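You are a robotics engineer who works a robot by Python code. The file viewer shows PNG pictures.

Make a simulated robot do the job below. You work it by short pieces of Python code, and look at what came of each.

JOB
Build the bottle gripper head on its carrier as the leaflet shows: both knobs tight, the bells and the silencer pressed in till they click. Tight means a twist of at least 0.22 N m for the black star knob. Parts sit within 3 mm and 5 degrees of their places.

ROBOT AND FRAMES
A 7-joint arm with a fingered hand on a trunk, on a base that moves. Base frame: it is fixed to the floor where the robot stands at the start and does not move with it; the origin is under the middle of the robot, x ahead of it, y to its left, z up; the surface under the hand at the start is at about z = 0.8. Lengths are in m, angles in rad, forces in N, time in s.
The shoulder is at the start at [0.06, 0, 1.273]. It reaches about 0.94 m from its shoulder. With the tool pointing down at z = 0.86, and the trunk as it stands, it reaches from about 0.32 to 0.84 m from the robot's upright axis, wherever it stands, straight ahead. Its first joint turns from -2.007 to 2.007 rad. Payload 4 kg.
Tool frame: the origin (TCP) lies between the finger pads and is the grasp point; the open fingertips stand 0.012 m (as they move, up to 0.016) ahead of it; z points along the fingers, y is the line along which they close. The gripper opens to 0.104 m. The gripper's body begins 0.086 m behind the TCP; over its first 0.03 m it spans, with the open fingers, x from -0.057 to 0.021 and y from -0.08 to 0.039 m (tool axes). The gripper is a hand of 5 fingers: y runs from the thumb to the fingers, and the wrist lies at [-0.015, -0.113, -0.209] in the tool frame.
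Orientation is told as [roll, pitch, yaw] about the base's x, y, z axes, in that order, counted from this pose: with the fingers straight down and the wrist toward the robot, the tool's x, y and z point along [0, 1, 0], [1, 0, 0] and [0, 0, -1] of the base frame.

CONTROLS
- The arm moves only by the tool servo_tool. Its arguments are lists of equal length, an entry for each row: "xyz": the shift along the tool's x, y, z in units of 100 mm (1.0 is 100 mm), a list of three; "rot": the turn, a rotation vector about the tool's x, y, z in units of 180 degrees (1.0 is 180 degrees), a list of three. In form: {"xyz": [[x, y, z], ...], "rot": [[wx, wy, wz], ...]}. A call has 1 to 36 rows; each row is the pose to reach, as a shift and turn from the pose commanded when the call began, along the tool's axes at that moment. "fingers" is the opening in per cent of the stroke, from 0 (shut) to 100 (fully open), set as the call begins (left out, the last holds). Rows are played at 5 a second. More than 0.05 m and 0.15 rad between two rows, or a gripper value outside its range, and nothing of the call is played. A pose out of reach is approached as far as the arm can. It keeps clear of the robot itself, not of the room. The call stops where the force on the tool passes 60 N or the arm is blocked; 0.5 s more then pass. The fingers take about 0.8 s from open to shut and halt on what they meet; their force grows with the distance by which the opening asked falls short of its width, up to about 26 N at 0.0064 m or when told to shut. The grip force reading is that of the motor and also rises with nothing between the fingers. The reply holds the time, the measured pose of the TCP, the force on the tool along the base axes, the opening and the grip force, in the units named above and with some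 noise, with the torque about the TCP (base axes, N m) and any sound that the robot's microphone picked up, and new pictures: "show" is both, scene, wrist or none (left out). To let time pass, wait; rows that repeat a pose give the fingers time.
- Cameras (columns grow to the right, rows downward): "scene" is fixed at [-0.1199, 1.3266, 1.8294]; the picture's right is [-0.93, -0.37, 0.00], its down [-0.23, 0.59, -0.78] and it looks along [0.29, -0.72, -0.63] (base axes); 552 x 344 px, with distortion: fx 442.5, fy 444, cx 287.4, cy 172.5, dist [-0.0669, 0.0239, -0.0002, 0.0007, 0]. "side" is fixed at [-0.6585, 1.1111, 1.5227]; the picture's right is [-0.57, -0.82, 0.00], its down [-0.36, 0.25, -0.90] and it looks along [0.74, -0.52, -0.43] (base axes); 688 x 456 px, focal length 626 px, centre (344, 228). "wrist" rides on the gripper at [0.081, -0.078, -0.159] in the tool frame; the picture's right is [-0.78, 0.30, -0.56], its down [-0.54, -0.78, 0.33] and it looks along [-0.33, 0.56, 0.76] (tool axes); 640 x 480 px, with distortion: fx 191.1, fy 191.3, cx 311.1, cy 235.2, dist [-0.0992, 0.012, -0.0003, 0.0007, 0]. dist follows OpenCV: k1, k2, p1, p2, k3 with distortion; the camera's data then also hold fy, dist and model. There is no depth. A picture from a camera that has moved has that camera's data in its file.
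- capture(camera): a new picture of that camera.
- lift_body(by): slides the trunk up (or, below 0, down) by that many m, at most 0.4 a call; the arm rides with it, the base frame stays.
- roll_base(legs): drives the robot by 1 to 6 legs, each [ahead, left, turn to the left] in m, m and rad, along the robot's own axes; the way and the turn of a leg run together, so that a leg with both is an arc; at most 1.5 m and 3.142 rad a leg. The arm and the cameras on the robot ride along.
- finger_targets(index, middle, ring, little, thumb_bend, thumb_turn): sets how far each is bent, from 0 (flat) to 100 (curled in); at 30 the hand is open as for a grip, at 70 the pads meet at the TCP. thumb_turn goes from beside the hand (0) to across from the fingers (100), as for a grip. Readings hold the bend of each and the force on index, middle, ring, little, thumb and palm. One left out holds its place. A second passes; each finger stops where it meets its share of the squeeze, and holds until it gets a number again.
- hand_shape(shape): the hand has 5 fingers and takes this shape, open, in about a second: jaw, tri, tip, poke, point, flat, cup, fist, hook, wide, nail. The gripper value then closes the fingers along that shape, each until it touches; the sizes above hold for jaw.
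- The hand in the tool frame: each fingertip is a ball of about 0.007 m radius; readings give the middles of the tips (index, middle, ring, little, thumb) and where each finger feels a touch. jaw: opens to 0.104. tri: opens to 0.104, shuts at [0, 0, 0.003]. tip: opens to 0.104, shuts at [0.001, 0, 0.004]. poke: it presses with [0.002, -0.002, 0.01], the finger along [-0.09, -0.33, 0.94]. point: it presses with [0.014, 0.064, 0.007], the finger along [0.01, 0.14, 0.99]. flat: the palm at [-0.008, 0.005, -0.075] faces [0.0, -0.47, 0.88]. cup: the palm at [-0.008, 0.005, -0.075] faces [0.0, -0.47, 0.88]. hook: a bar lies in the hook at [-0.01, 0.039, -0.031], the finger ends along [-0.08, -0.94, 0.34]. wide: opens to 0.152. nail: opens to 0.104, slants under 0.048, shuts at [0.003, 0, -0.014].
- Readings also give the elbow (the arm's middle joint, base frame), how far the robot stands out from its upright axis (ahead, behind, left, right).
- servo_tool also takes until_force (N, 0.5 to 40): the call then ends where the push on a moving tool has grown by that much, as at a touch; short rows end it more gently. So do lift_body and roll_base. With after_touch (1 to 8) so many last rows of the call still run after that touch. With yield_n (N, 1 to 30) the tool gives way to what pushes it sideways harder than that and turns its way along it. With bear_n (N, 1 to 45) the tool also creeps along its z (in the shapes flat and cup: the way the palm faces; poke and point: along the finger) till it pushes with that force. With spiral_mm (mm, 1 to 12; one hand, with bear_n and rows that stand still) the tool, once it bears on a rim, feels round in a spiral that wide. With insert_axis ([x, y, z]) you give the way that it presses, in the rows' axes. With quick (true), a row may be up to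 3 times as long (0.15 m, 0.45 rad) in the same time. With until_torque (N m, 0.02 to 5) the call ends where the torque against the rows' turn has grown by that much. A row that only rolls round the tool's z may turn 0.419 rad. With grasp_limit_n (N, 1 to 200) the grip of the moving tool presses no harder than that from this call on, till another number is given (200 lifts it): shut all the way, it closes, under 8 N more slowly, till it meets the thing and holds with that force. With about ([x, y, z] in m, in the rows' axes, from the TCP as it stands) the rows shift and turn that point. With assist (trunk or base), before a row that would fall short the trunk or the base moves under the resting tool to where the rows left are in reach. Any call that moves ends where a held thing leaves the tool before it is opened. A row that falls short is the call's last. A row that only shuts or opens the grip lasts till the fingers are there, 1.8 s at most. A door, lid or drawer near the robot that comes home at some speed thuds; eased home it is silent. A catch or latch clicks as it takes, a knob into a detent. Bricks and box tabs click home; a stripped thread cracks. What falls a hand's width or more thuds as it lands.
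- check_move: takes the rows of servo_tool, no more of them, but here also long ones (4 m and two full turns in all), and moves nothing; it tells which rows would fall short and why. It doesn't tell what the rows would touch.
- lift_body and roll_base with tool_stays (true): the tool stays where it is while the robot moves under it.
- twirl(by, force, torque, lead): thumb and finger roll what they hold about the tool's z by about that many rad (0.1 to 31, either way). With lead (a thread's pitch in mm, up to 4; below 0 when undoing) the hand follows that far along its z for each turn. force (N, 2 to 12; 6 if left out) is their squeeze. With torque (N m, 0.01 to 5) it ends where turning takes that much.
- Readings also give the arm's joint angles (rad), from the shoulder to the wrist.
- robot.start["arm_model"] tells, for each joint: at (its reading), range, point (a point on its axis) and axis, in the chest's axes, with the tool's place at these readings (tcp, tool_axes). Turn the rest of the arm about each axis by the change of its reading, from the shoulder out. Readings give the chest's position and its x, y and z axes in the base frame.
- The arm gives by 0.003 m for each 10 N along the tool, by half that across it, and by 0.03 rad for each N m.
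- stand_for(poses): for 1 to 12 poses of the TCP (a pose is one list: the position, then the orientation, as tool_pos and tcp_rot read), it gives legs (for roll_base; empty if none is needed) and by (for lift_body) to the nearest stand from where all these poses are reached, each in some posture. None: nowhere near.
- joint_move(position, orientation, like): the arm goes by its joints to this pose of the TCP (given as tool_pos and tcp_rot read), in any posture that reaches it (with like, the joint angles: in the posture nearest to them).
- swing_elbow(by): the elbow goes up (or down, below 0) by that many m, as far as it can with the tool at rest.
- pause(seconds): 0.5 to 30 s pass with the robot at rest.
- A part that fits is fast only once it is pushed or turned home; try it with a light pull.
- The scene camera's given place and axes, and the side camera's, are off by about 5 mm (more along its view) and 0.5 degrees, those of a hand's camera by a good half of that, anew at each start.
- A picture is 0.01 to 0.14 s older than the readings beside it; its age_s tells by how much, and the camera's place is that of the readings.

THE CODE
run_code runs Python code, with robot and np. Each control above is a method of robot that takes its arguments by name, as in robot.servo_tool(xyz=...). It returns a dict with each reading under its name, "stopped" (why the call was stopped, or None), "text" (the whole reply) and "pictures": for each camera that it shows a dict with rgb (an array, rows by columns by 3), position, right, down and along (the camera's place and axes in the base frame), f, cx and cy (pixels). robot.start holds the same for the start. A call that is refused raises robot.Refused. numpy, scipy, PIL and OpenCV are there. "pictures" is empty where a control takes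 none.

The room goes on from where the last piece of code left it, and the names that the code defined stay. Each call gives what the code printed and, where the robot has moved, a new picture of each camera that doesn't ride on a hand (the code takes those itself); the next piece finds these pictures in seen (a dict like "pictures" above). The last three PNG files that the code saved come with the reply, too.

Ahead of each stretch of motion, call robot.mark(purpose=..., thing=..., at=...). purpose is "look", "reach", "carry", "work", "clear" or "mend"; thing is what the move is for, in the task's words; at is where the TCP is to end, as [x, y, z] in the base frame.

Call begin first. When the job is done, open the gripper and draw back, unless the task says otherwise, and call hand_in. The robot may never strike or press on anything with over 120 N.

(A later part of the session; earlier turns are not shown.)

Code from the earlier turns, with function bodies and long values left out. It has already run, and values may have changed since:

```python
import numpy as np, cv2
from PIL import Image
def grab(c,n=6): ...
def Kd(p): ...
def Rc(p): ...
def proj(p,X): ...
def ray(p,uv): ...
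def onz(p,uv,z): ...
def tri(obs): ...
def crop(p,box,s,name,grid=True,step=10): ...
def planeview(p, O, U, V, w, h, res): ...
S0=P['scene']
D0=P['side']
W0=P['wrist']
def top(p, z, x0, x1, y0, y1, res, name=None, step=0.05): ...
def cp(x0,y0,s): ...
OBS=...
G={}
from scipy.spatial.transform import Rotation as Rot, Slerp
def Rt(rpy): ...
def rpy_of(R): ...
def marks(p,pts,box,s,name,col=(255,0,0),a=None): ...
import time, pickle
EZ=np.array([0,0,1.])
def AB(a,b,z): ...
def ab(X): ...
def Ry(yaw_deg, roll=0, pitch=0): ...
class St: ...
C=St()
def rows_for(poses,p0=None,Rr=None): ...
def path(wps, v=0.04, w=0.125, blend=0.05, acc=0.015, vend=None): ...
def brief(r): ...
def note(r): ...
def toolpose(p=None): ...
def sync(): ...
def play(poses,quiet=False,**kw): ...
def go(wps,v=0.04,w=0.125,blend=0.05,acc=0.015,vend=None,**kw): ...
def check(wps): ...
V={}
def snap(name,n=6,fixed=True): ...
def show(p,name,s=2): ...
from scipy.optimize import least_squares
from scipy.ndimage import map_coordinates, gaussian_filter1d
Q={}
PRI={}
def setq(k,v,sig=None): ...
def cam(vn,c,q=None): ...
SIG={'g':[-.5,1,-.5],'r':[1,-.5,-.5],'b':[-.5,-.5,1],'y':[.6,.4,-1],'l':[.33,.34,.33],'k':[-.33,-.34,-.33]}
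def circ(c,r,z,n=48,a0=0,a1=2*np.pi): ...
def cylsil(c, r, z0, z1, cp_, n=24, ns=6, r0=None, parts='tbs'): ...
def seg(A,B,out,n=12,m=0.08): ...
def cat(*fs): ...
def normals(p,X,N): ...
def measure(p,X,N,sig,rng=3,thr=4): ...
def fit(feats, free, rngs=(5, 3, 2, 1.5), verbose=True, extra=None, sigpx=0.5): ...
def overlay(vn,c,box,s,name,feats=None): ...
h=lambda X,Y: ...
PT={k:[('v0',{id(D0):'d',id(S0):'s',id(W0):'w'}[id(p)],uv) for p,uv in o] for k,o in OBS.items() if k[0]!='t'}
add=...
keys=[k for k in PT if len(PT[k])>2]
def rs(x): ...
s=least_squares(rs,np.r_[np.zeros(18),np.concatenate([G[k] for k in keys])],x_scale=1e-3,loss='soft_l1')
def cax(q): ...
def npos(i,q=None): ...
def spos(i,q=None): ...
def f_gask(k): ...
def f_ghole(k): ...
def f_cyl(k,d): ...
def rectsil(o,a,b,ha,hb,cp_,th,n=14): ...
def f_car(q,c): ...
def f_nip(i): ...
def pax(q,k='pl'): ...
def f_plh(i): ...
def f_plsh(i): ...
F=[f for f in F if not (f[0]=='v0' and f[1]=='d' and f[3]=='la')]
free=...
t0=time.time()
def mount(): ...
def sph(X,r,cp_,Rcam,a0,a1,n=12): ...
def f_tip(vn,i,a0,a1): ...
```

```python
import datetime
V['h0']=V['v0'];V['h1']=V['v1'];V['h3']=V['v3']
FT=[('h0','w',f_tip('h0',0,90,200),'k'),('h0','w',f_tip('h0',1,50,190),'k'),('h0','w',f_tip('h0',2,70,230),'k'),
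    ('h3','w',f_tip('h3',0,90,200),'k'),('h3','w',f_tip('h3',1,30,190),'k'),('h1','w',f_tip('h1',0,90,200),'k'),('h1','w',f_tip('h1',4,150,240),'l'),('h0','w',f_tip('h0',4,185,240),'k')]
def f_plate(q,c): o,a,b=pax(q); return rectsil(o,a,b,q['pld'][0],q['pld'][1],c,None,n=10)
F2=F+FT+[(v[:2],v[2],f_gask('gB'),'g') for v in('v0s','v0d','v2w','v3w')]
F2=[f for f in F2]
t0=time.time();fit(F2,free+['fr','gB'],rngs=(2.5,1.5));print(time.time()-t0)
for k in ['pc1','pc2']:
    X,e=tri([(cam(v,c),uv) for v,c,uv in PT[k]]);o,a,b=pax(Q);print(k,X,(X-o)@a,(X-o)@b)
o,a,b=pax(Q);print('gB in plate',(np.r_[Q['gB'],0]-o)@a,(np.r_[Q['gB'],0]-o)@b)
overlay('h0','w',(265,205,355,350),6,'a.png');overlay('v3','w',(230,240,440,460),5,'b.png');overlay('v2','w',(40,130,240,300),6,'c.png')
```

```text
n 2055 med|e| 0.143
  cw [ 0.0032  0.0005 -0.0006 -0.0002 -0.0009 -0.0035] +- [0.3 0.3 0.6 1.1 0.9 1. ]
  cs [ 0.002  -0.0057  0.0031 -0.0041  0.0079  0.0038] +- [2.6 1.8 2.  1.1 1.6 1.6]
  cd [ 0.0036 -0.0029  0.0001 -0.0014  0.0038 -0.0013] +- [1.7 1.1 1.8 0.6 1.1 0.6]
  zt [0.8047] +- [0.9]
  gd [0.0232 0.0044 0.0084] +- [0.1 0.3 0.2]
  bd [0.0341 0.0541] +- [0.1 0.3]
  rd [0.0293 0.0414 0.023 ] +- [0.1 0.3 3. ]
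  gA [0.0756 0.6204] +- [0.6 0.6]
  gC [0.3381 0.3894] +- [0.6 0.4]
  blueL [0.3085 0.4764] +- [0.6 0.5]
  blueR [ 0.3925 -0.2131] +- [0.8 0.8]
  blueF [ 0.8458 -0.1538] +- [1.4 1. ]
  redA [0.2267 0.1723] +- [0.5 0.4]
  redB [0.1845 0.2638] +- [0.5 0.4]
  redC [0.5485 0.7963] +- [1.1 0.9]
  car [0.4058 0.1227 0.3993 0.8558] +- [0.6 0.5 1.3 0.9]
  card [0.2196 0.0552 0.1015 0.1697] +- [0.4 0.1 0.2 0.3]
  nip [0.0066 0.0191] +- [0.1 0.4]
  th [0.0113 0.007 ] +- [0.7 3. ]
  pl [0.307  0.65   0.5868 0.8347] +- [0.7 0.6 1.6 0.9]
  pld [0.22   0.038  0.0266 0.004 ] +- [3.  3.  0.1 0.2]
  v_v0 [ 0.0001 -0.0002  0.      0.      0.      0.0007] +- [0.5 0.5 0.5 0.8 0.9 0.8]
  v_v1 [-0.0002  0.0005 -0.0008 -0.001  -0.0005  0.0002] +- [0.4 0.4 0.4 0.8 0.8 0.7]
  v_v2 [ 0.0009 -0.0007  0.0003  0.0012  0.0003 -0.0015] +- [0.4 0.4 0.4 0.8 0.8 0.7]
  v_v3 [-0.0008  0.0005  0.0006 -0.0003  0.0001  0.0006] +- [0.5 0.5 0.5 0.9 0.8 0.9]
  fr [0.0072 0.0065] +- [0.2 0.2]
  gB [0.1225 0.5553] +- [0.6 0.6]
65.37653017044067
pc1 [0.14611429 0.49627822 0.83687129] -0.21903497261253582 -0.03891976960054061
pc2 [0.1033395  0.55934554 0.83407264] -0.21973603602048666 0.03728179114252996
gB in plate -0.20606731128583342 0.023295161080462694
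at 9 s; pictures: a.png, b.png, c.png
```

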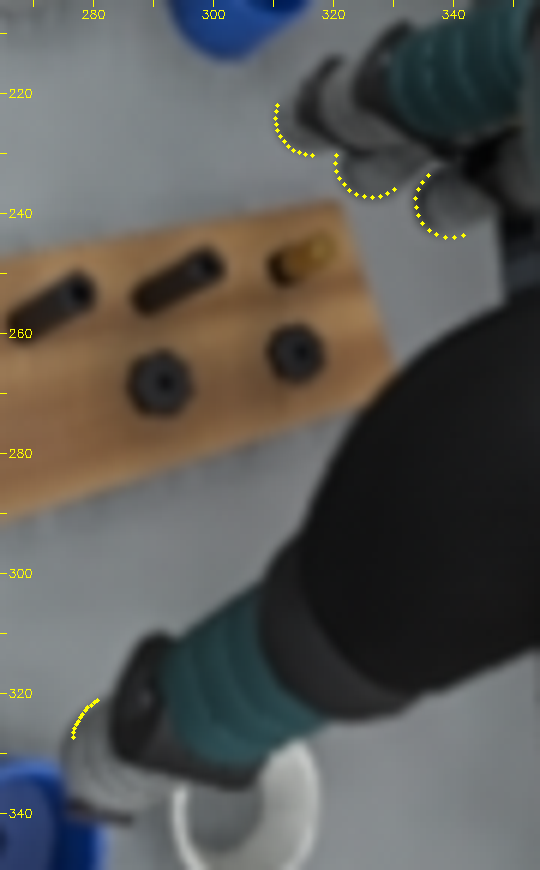

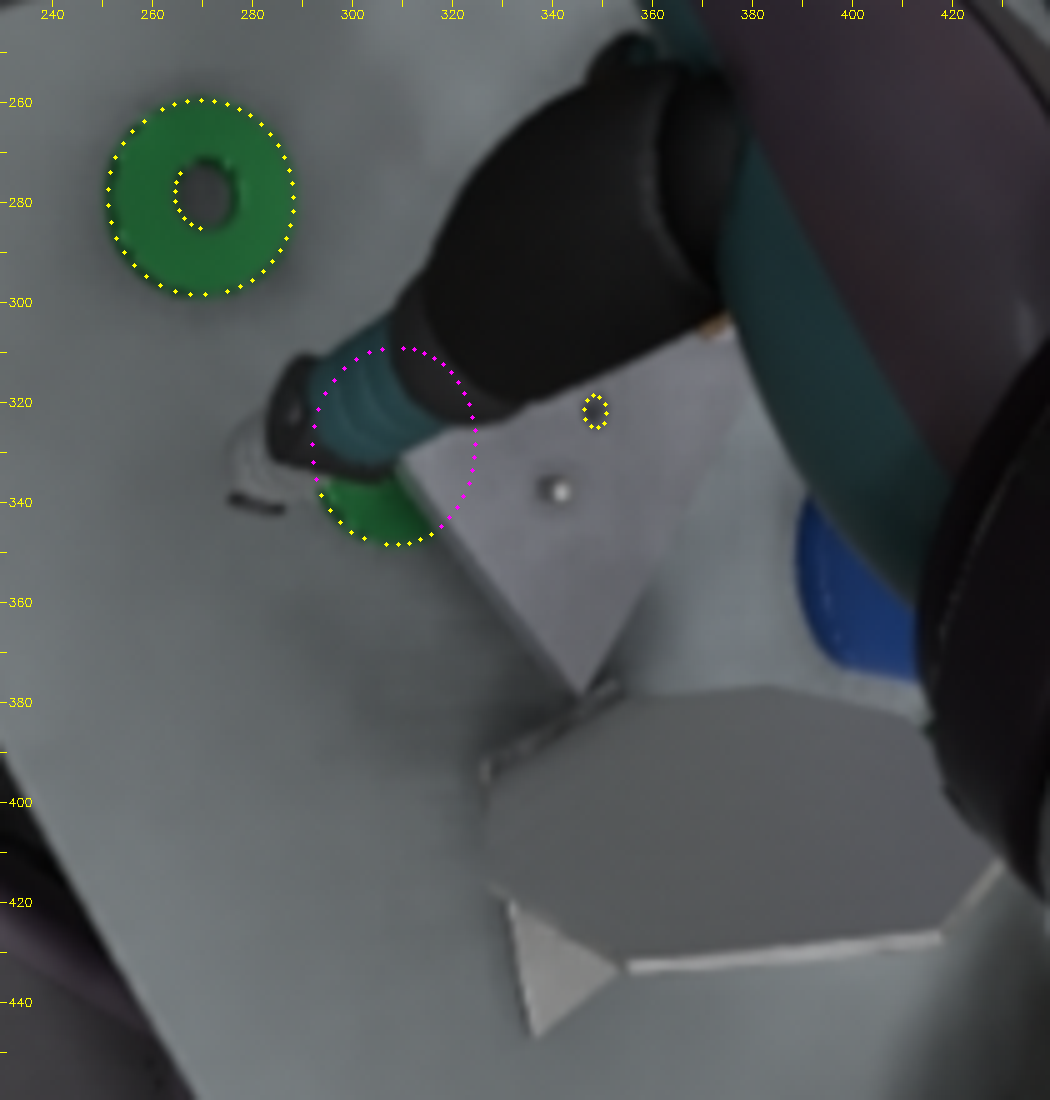

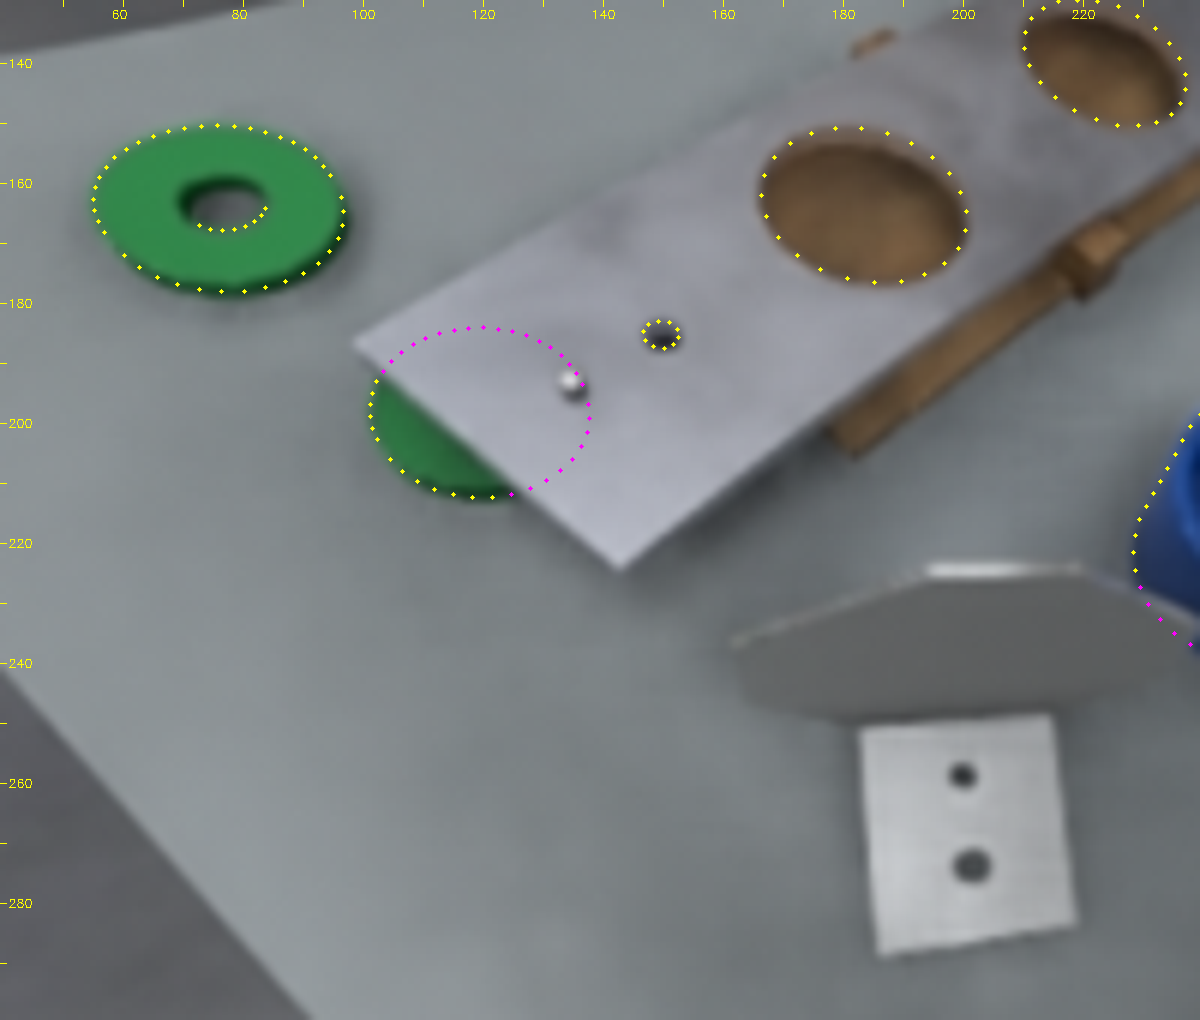

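```python
sync();print(C.p)
C.p=np.array([0.09012292,0.61945771,0.865]);C.R=Ry(60)
r=go([(np.r_[Q['gA'],0.828],Ry(60))],v=0.02,fingers=58);print(r['fingertips'],toolpose()[0])
snap('v4');crop(V['v4']['w'],(220,190,400,370),6,'a.png');crop(V['v4']['d'],(280,320,390,410),9,'b.png')
```

```text
[0.09010114 0.62071981 0.86733316]
{'t': 9.8, 'tool_pos': [0.0745, 0.6213, 0.8276], 'tcp_rot': [0.003, 0.005, 1.049], 'force': [-0.3, -0.1, -0.1], 'wrist_torque': [0.0, 0.01, -0.03], 'gripper_width': 0.0577, 'finger_force': 0.1, 'finger forces': [0.1, 0.1, 0.0, 0.0, 0.1, 0.1]} STOP: None
    ["joints allow a turn about the tool's z of: [1.396, -2.094]"]
[[0.0091, 0.0365, 0.0044], [-0.0088, 0.0351, 0.0032], [-0.0256, -0.0072, -0.0557], [-0.0358, -0.0077, -0.0616], [-0.0003, -0.0348, 0.0025]] [0.07511793 0.62121645 0.82699357]
at 10 s; pictures: scene, side, a.png, b.png
```

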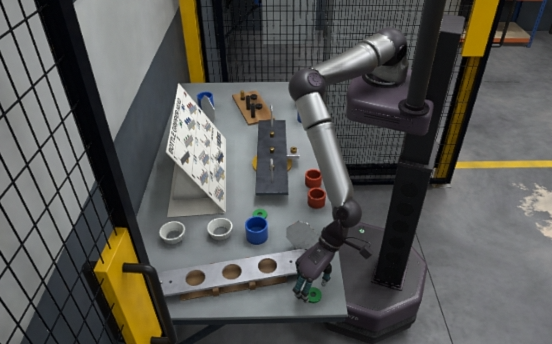

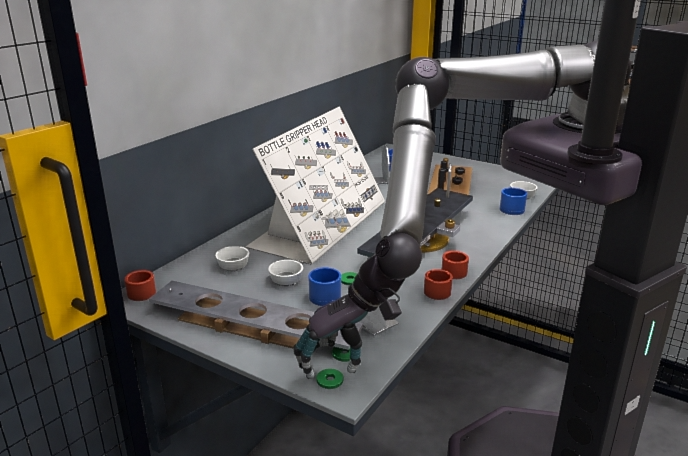

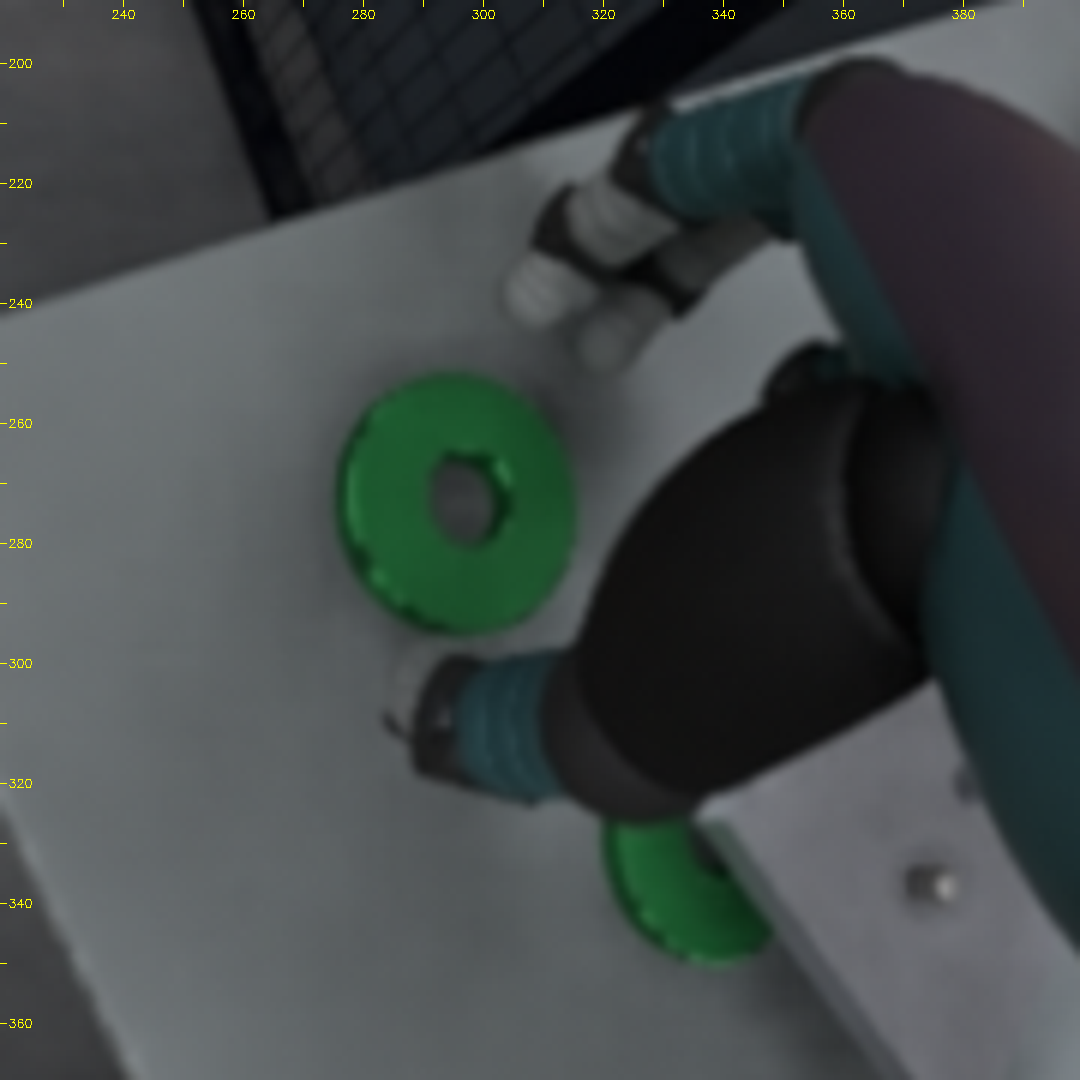

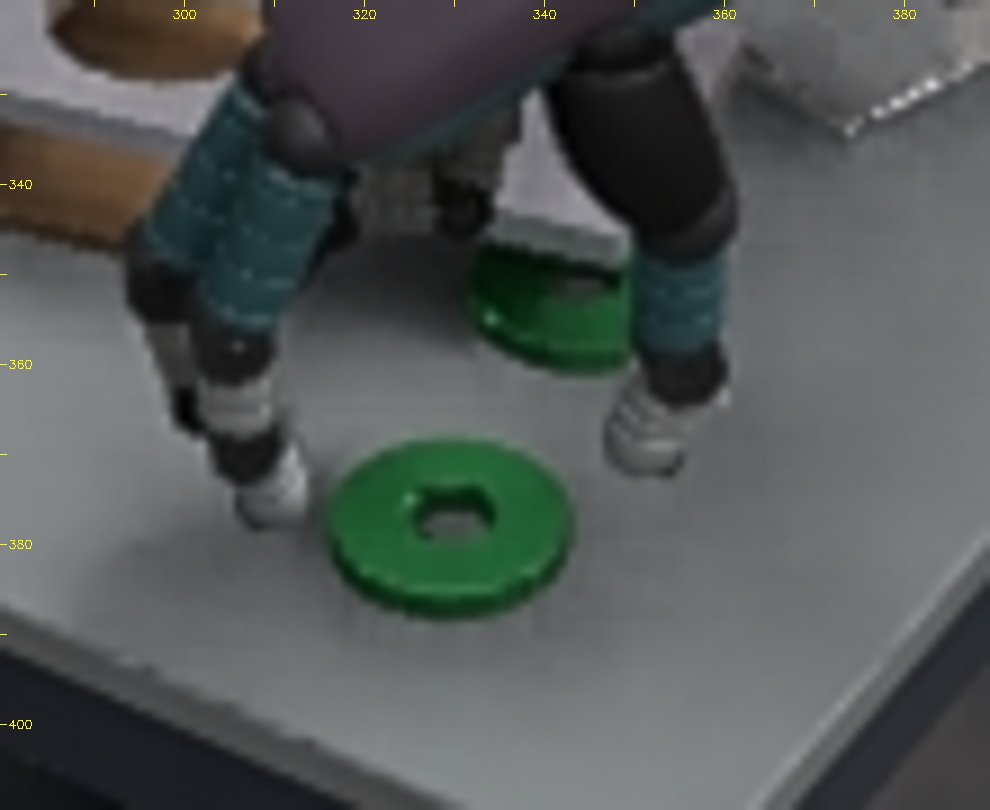

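```python
def line(p1,step=0.004,R=None,extra=0):
    p1=np.array(p1,float); n=max(1,int(np.ceil(np.linalg.norm(p1-C.p)/step-1e-6)))
    R1=C.R if R is None else R; sl=Slerp([0,1],Rot.from_matrix([C.R,R1]))
    return [(C.p+(p1-C.p)*(i+1)/n,sl([(i+1)/n])[0].as_matrix()) for i in range(n)]+[(p1,R1)]*extra
r=play(line(np.r_[Q['gA'],0.808],0.0025),until_force=2.5);print(r['fingertips'],toolpose()[0]);print(r['text'])
snap('v5');crop(V['v5']['w'],(250,200,370,330),8,'a.png');crop(V['v5']['d'],(290,340,370,400),12,'b.png')
```

```text
{'t': 12.0, 'tool_pos': [0.0749, 0.6222, 0.8112], 'tcp_rot': [0.004, 0.0, 1.048], 'force': [-0.1, 0.0, 0.6], 'wrist_torque': [0.02, 0.0, -0.02], 'gripper_width': 0.0605, 'finger_force': 0.0, 'finger forces': [0.0, 0.6, 0.1, 0.0, 0.0, 0.1]} STOP: stopped in row 8: the force on the tool changed by as much as was asked; the commanded pose now lies on the row's line, as far along as the tool got
    ['touch: [-, [-0.0129, 0.0353, 0.0121], -, -, -]', "joints allow a turn about the tool's z of: [1.222, -2.094]", "stopped in row 8: the force on the tool changed by as much as was asked; the commanded pose now lies on the row's line, as far along as the tool got"]
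[[0.0093, 0.0368, 0.0045], [-0.009, 0.0373, 0.0043], [-0.0246, -0.0075, -0.0552], [-0.0359, -0.0079, -0.0612], [-0.0001, -0.0374, 0.0033]] [0.07487769 0.62265644 0.81310432]
t: 12.0
tool_pos: [0.0749, 0.6222, 0.8112]
tcp_rot: [0.004, 0.0, 1.048]
force: [-0.1, 0.0, 0.6]
wrist_torque: [0.02, 0.0, -0.02]
gripper_width: 0.0605
finger_force: 0.0
shape: tri
bend: [46.0, 47.0, 95.0, 96.0, 47.0, 100.0]
finger forces: [0.0, 0.6, 0.1, 0.0, 0.0, 0.1]
fingertips: [[0.0093, 0.0368, 0.0045], [-0.009, 0.0373, 0.0043], [-0.0246, -0.0075, -0.0552], [-0.0359, -0.0079, -0.0612], [-0.0001, -0.0374, 0.0033]]
touch: [-, [-0.0129, 0.0353, 0.0121], -, -, -]
joint angles: [-1.122, 1.639, 0.85, 1.232, 0.909, -0.853, -1.3]
elbow: [0.2108, 0.3156, 1.2465]
joints allow a turn about the tool's z of: [1.222, -2.094]
trunk travel left (down, up): [-0.852, 0.138]
robot x, y, heading: [-0.0051, -0.0008, 0.003]
stands out: [0.297, 0.276, 0.681, 0.276]
chest position: [0.0004, 0.003, 1.2716]
chest axes: [[1.0, 0.0, -0.0004], [0.0, 1.0, -0.0027], [0.0004, 0.0027, 1.0]]
stopped in row 8: the force on the tool changed by as much as was asked; the commanded pose now lies on the row's line, as far along as the tool got
at 12 s; pictures: scene, side, a.png, b.png
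```

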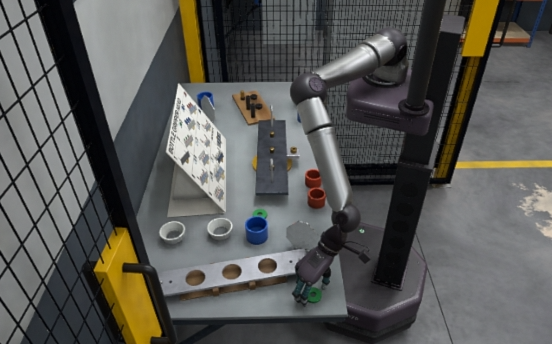

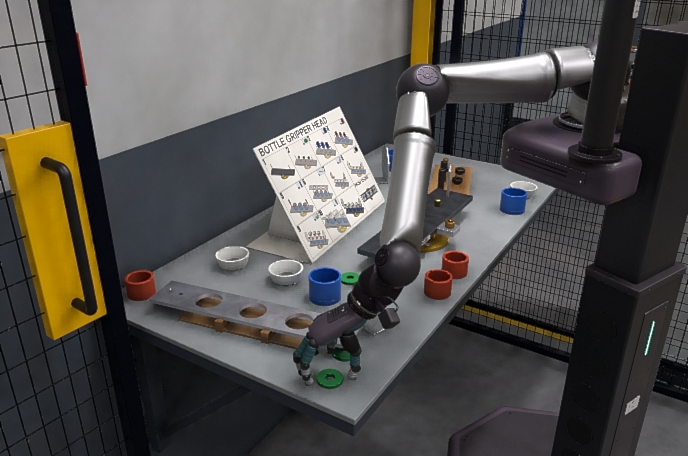

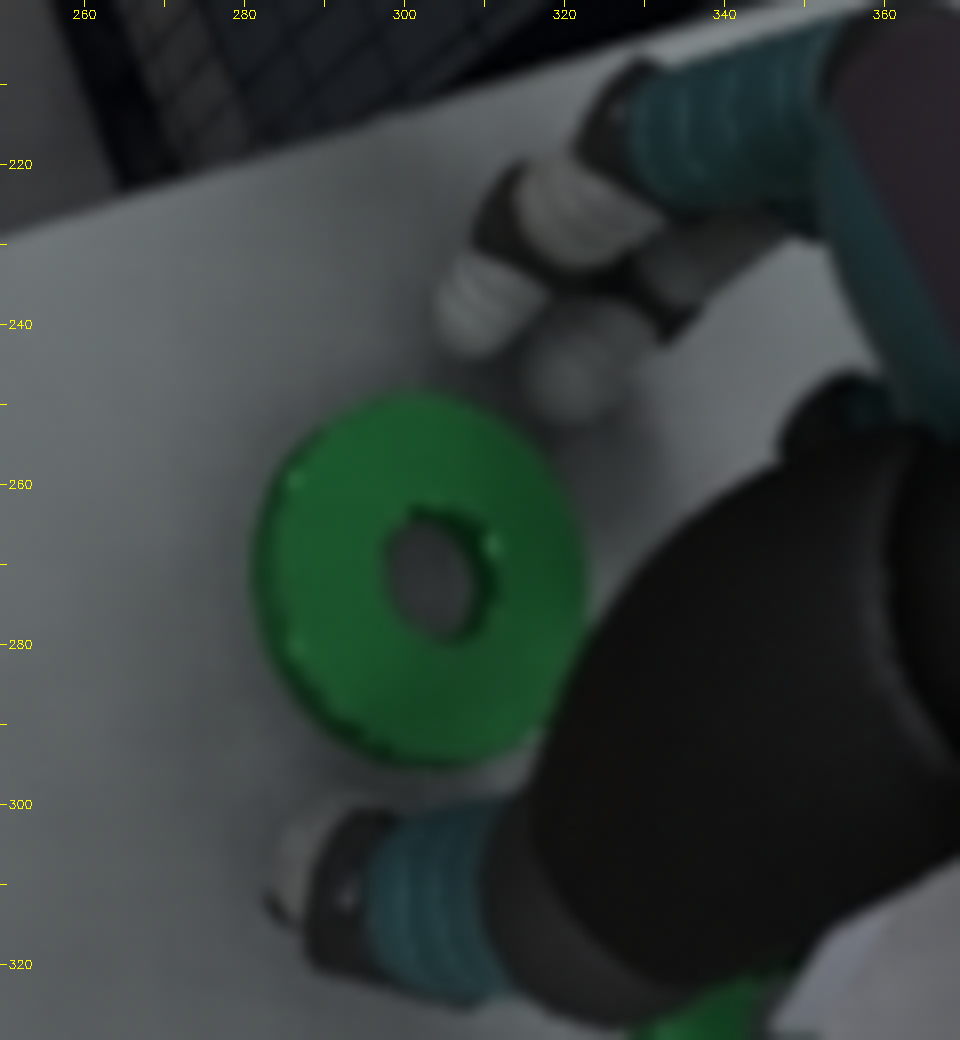

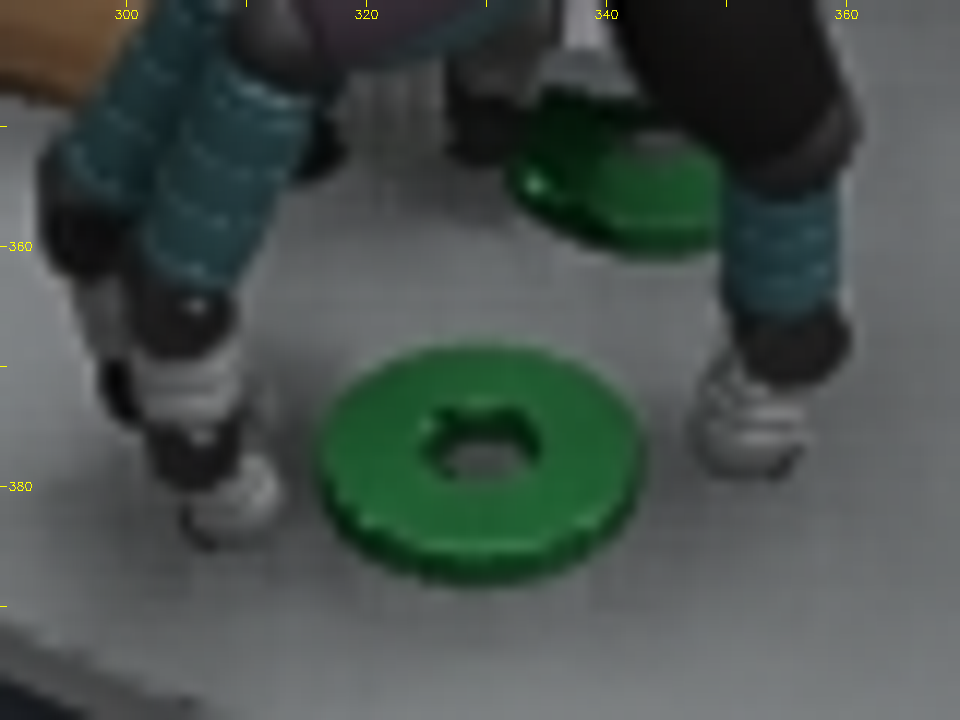

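```python
def meas():
    p,R=toolpose(); r=C.last; p2=np.array(r['tool_pos']); R2=Rt(r['tcp_rot'])
    return (p+p2)/2,Rot.from_matrix([R,R2]).mean().as_matrix()
def play(poses,quiet=False,**kw):
    r=None
    for i in range(0,len(poses),36):
        ch=poses[i:i+36]; xyz,rot=rows_for(ch); p0,Rs=C.p.copy(),C.R.copy()
        r=robot.servo_tool(xyz=xyz,rot=rot,**kw); note(r); kw.pop('fingers',None)
        pm,Rm=meas()
        if 'spiral_mm' in kw or 'yield_n' in kw:
            C.p=pm; C.R=Rm if 'yield_n' in kw else ch[-1][1]; break
        if r['stopped']:
            best=None; pts=[(p0,Rs)]+list(ch)
            for (a,Ra),(b,Rb) in zip(pts[:-1],pts[1:]):
                sl=Slerp([0,1],Rot.from_matrix([Ra,Rb]))
                for t in np.linspace(0,1,21):
                    x=a+(b-a)*t; Rx=sl([t])[0]; d=np.linalg.norm(x-pm)+0.15*(Rx.inv()*Rot.from_matrix(Rm)).magnitude()
                    if best is None or d<best[0]: best=(d,x,Rx.as_matrix())
            C.p,C.R=best[1],best[2]
            if 'bear_n' in kw: C.p=C.p+C.R[:,2]*((pm-C.p)@C.R[:,2])
            break
        C.p,C.R=np.array(ch[-1][0]),ch[-1][1]
        if 'bear_n' in kw:
            C.p=C.p+C.R[:,2]*((pm-C.p)@C.R[:,2]+0.0003*kw['bear_n']); break
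    if not quiet: brief(r)
    return r
def hold(n,**kw): return play([(C.p.copy(),C.R.copy())]*n,**kw)
def brief(r):
    f=lambda k,d=4:np.round(r[k],d).tolist() if k in r else None
    print('t',r['t'],'pos',f('tool_pos'),'cam',toolpose()[0].round(4).tolist(),'rot',f('tcp_rot'),'F',f('force'),'T',f('wrist_torque'),'w',r['gripper_width'],'gf',r['finger_force'],f('finger forces'),'STOP:' if r['stopped'] else '',r['stopped'] or '')
    skip=['t','tool_pos','tcp_rot','force','wrist_torque','gripper_width','finger_force','finger forces','shape','bend','fingertips','joint angles','elbow','trunk travel left (down, up)','robot x, y, heading','stands out','chest position','chest axes',"joints allow a turn about the tool's z of"]
    extra=[l for l in r['text'].split('\n') if l.split(':')[0] not in skip and l!=r['stopped']]
    if extra: print('   ',extra)
C.p=np.r_[Q['gA'],0.812];C.R=Ry(60)
r=hold(6,fingers=0,grasp_limit_n=7,bear_n=2);print(r['fingertips'])
snap('v6');crop(V['v6']['w'],(250,200,370,330),8,'a.png');crop(V['v6']['d'],(290,340,370,400),12,'b.png')
```

```text
t 14.6 pos [0.0747, 0.6219, 0.8113] cam [0.0746, 0.6223, 0.813] rot [0.003, 0.003, 1.05] F [-0.1, -0.5, 2.5] T [-0.04, 0.0, -0.01] w 0.0395 gf 7.0 [3.5, 4.0, 0.0, 0.0, 6.9, 0.0]  
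    ['mean force: [-0.15, -0.15, 2.33]', 'touch: [[0.0068, 0.021, 0.0043], [-0.0082, 0.0219, 0.0049], -, -, [0.0001, -0.0237, 0.0049]]']
[[0.0095, 0.0262, 0.0039], [-0.0085, 0.027, 0.0046], [-0.0248, -0.0058, -0.0651], [-0.0375, -0.0068, -0.0706], [0.0, -0.0291, 0.0023]]
at 15 s; pictures: scene, side, a.png, b.png
```

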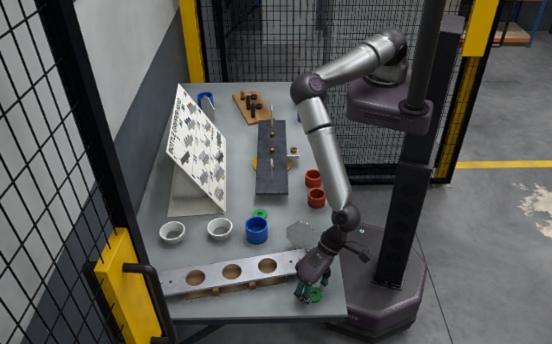

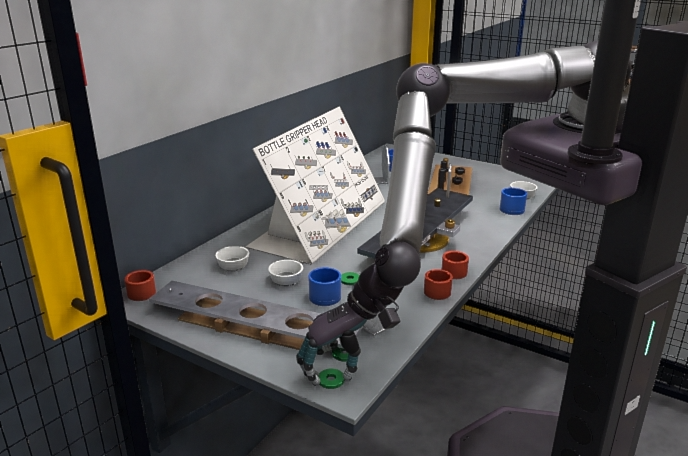

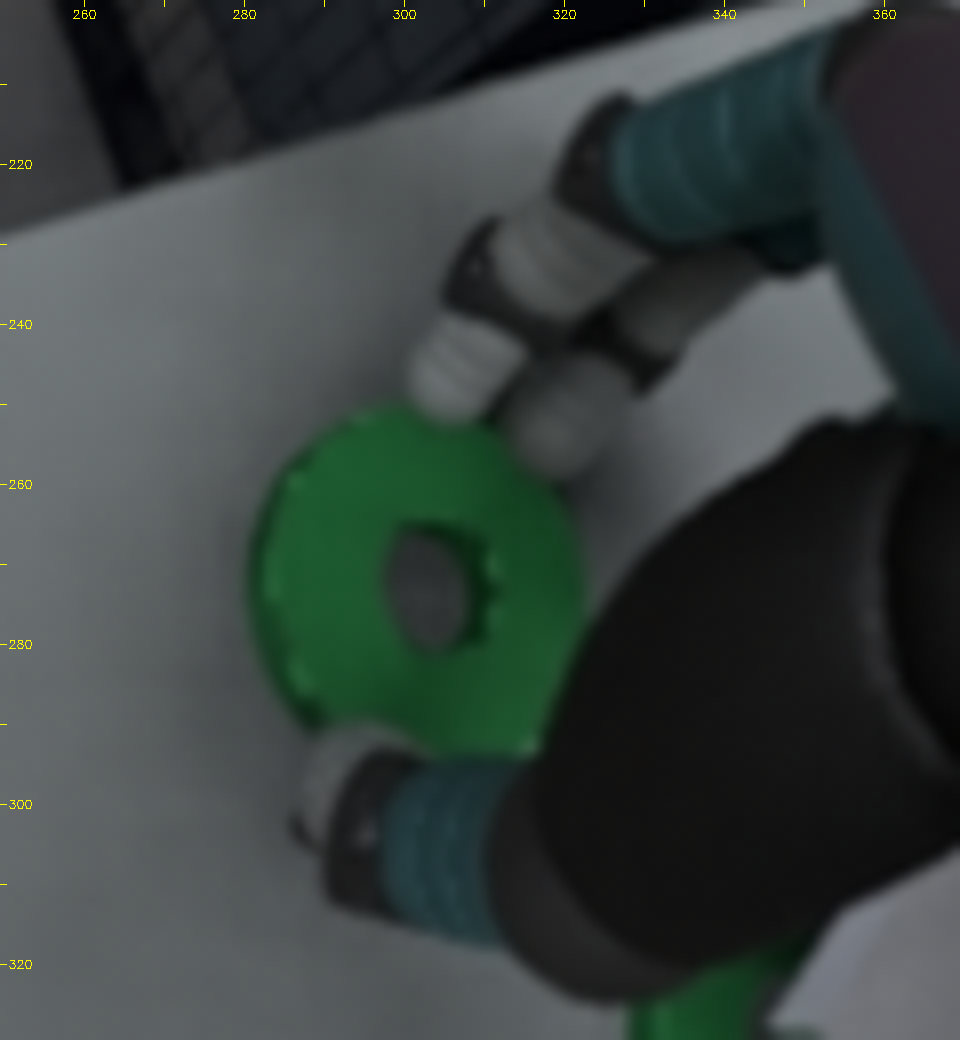

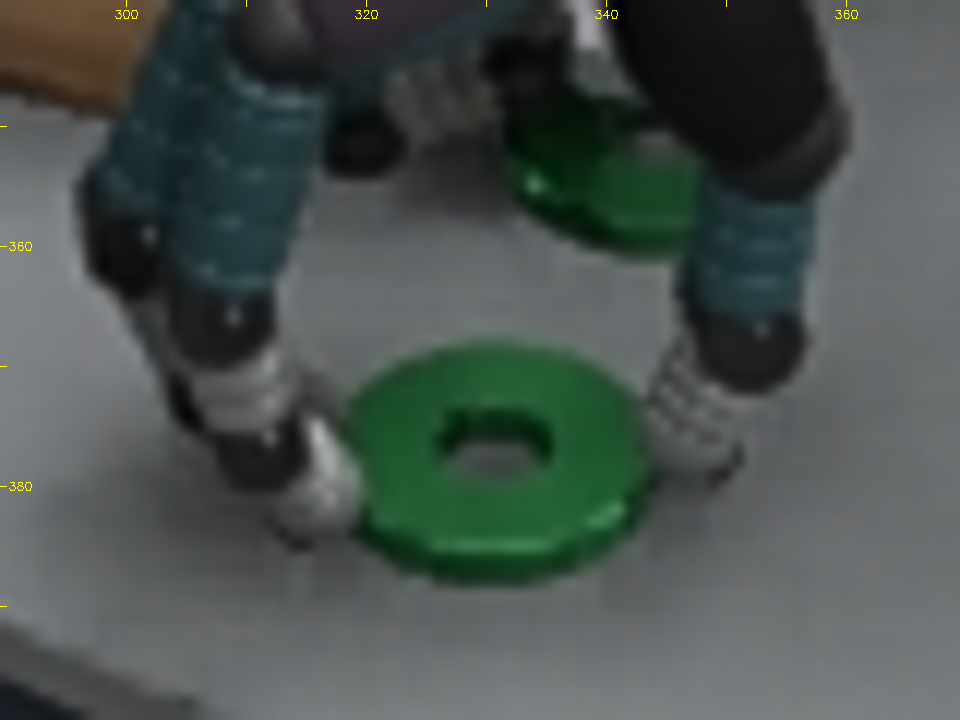

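```python
YAW=np.degrees(Q['car'][2]);print(YAW,[ab(npos(i)) for i in(1,2,3)])
n1=npos(1)
robot.mark(purpose='carry',thing='green gasket',at=[n1[0],n1[1],0.865])
r=go([(C.p+[0,0,0.025],Ry(60))],v=0.008,acc=0.004,vend=0.008)
if r['finger_force']>4 and r['finger forces'][4]>3:
    r=go([(AB(0.32,0.52,0.94),Ry(58)),(AB(0.37,0.30,0.99),Ry(42)),(np.r_[n1[:2],0.995],Ry(YAW)),(np.r_[n1[:2],0.895],Ry(YAW))],blend=0.035)
    print(r['fingertips'])
snap('v7');crop(V['v7']['w'],(150,150,400,380),5,'a.png');crop(V['v7']['d'],(350,170,470,270),9,'b.png')
```

```text
22.87874485169169 [array([0.4217, 0.0559, 0.8558]), array([ 0.4215, -0.0457,  0.8558]), array([ 0.4212, -0.1472,  0.8558])]
t 15.8 pos [0.0752, 0.6215, 0.8361] cam [0.0746, 0.6225, 0.8361] rot [0.003, 0.003, 1.05] F [-0.2, 0.5, -0.7] T [0.01, 0.01, 0.03] w 0.0392 gf 7.1 [2.9, 3.3, 0.1, 0.1, 5.2, 0.0]  
    ['touch: [[0.0067, 0.0212, 0.0052], [-0.0073, 0.0207, 0.0064], -, -, [0.0002, -0.0241, 0.0058]]']
t 20.1 pos [0.3684, 0.2171, 0.922] cam [0.3688, 0.2166, 0.9219] rot [0.0, 0.003, 0.4] F [0.0, -0.6, 0.1] T [-0.01, -0.05, 0.02] w 0.0192 gf 0.0 [0.0, 0.0, 0.0, 0.0, 0.0, 0.1] STOP: stopped in row 19: the held thing left the tool; the commanded pose is now the measured one
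[[0.0088, 0.0166, 0.0041], [-0.0086, 0.0173, 0.004], [-0.025, -0.0062, -0.0566], [-0.0355, -0.0081, -0.0626], [0.0003, -0.019, 0.0024]]
at 21 s; pictures: scene, side, a.png, b.png
```

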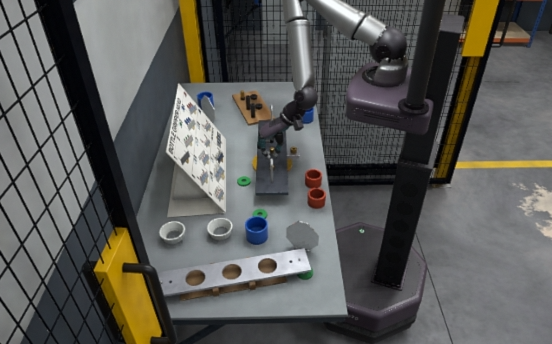

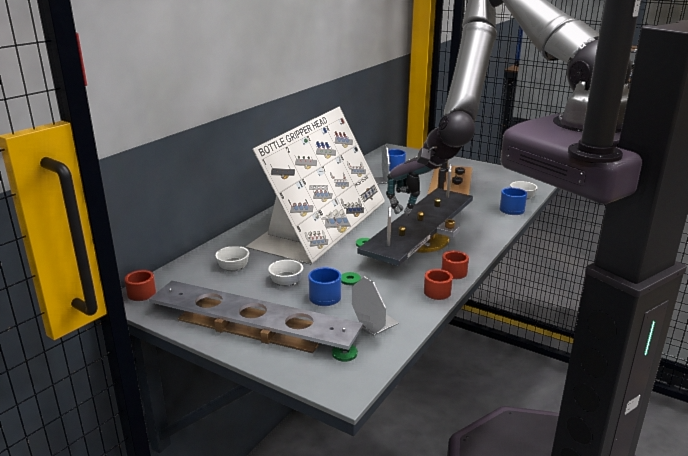

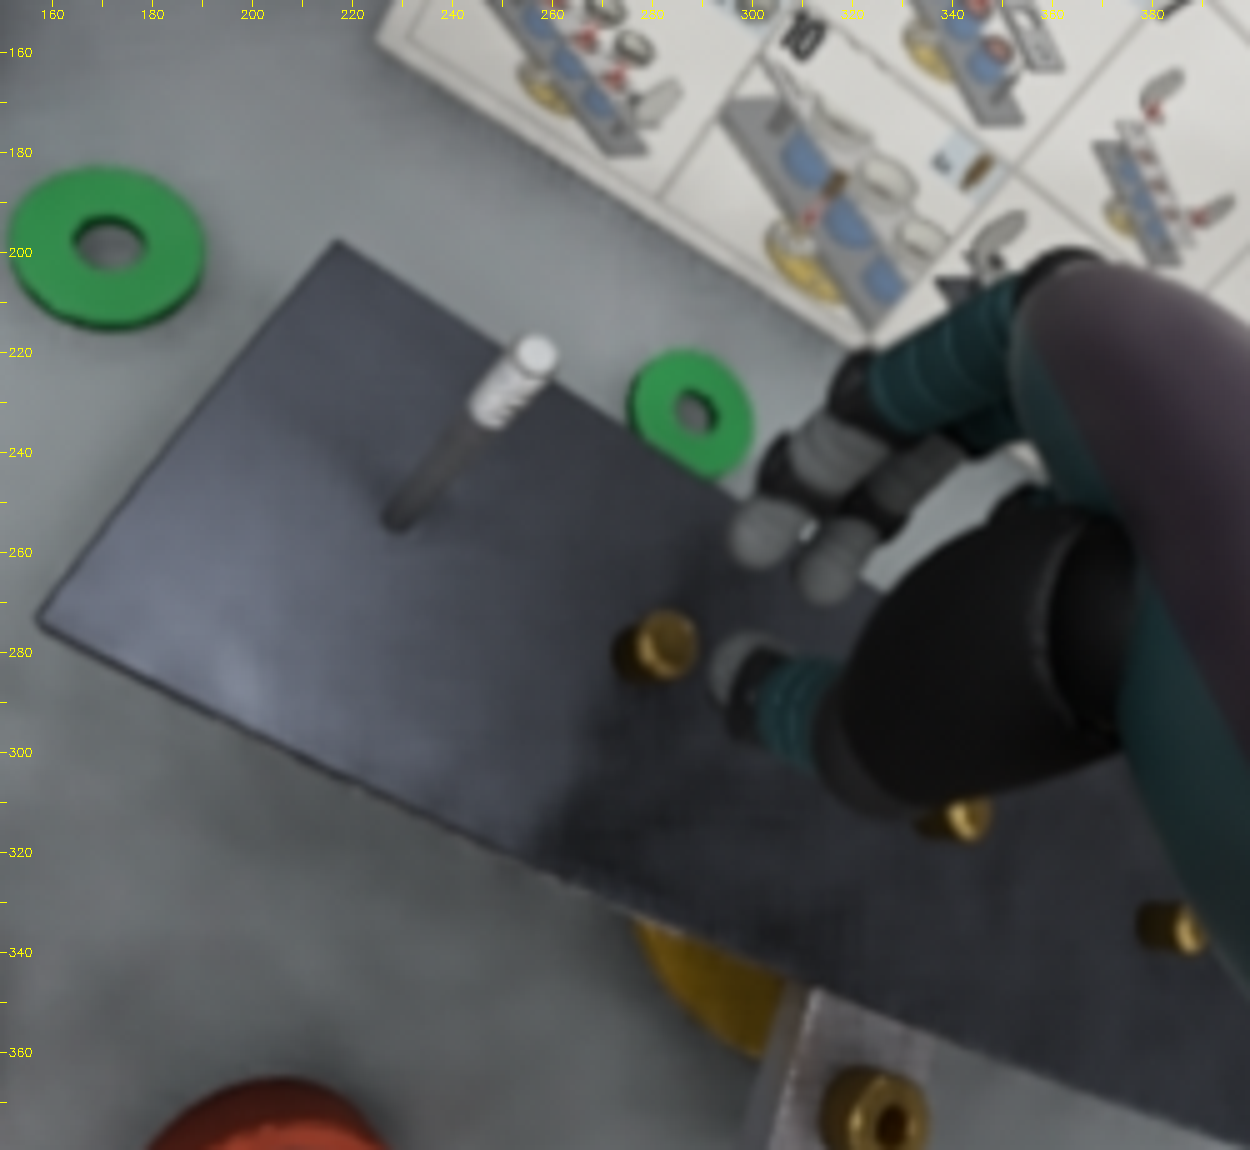

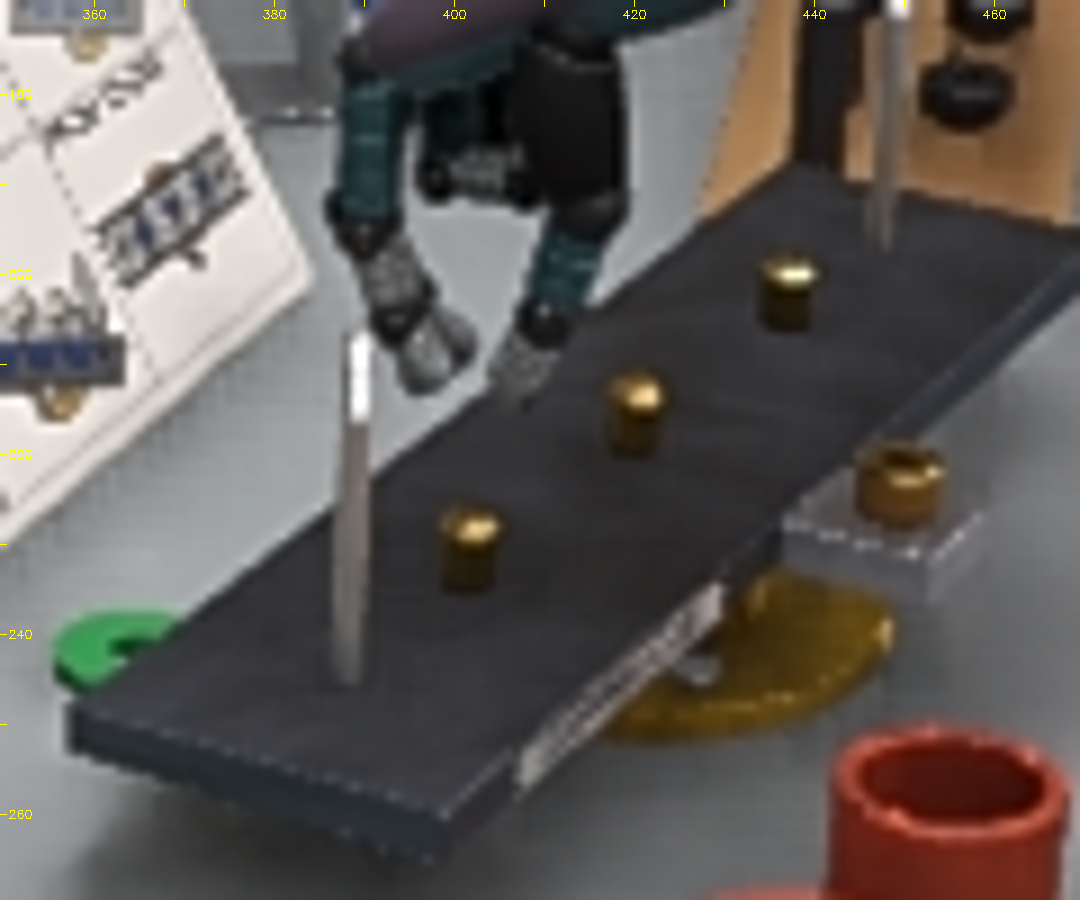

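```python
ims=[]
for vn in ['v0','v1','v2','v3','v4','v7']:
    a=crop(V[vn]['d'],(320,240,420,350),4,'t.png');b=crop(V[vn]['s'],(260,190,340,278),5,'t.png');cv2.putText(a,vn,(30,50),0,1,(255,0,0),2)
    ims.append(np.vstack([a,b]))
Image.fromarray(np.hstack(ims[:3])).save('a.png');Image.fromarray(np.hstack(ims[3:])).save('b.png');show(V['v7']['w'],'c.png')
for l in C.log: print(l['t'],l['joint angles'],l['elbow'])
print(C.last['text'])
```

```text
0.9 [0.705, 0.192, 0.401, 2.176, 0.627, 0.213, -0.911] [0.1094, -0.045, 1.6146]
3.6 [0.579, 0.71, 0.838, 2.388, 0.661, -0.545, -1.012] [0.2511, -0.1251, 1.538]
6.1 [-0.26, 1.037, 0.934, 2.225, 0.86, -0.934, -1.054] [0.352, 0.0785, 1.4507]
8.7 [-1.058, 1.525, 0.885, 1.339, 0.981, -0.881, -1.354] [0.2291, 0.3039, 1.2871]
9.8 [-1.108, 1.607, 0.866, 1.269, 0.927, -0.871, -1.309] [0.2166, 0.3135, 1.2579]
12.0 [-1.122, 1.639, 0.85, 1.232, 0.909, -0.853, -1.3] [0.2108, 0.3156, 1.2465]
14.6 [-1.122, 1.639, 0.852, 1.232, 0.911, -0.853, -1.3] [0.211, 0.3152, 1.2444]
15.8 [-1.108, 1.588, 0.864, 1.278, 0.944, -0.873, -1.314] [0.2146, 0.3116, 1.2665]
20.1 [0.084, 1.178, 0.707, 2.262, 0.51, -0.96, -0.845] [0.3791, -0.0254, 1.4068]
t: 20.1
tool_pos: [0.3684, 0.2171, 0.922]
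tcp_rot: [0.0, 0.003, 0.4]
force: [0.0, -0.6, 0.1]
wrist_torque: [-0.01, -0.05, 0.02]
gripper_width: 0.0192
finger_force: 0.0
shape: tri
bend: [62.0, 63.0, 95.0, 96.0, 62.0, 100.0]
finger forces: [0.0, 0.0, 0.0, 0.0, 0.0, 0.1]
fingertips: [[0.0088, 0.0166, 0.0041], [-0.0086, 0.0173, 0.004], [-0.025, -0.0062, -0.0566], [-0.0355, -0.0081, -0.0626], [0.0003, -0.019, 0.0024]]
joint angles: [0.084, 1.178, 0.707, 2.262, 0.51, -0.96, -0.845]
elbow: [0.3791, -0.0254, 1.4068]
joints allow a turn about the tool's z of: [5.76, -4.363]
trunk travel left (down, up): [-0.853, 0.137]
robot x, y, heading: [-0.0051, -0.0008, 0.003]
stands out: [0.455, 0.276, 0.276, 0.276]
chest position: [0.0013, 0.0024, 1.2729]
chest axes: [[1.0, 0.0, -0.001], [0.0, 1.0, -0.0009], [0.001, 0.0009, 1.0]]
stopped in row 19: the held thing left the tool; the commanded pose is now the measured one
at 21 s; pictures: a.png, b.png, c.png
```

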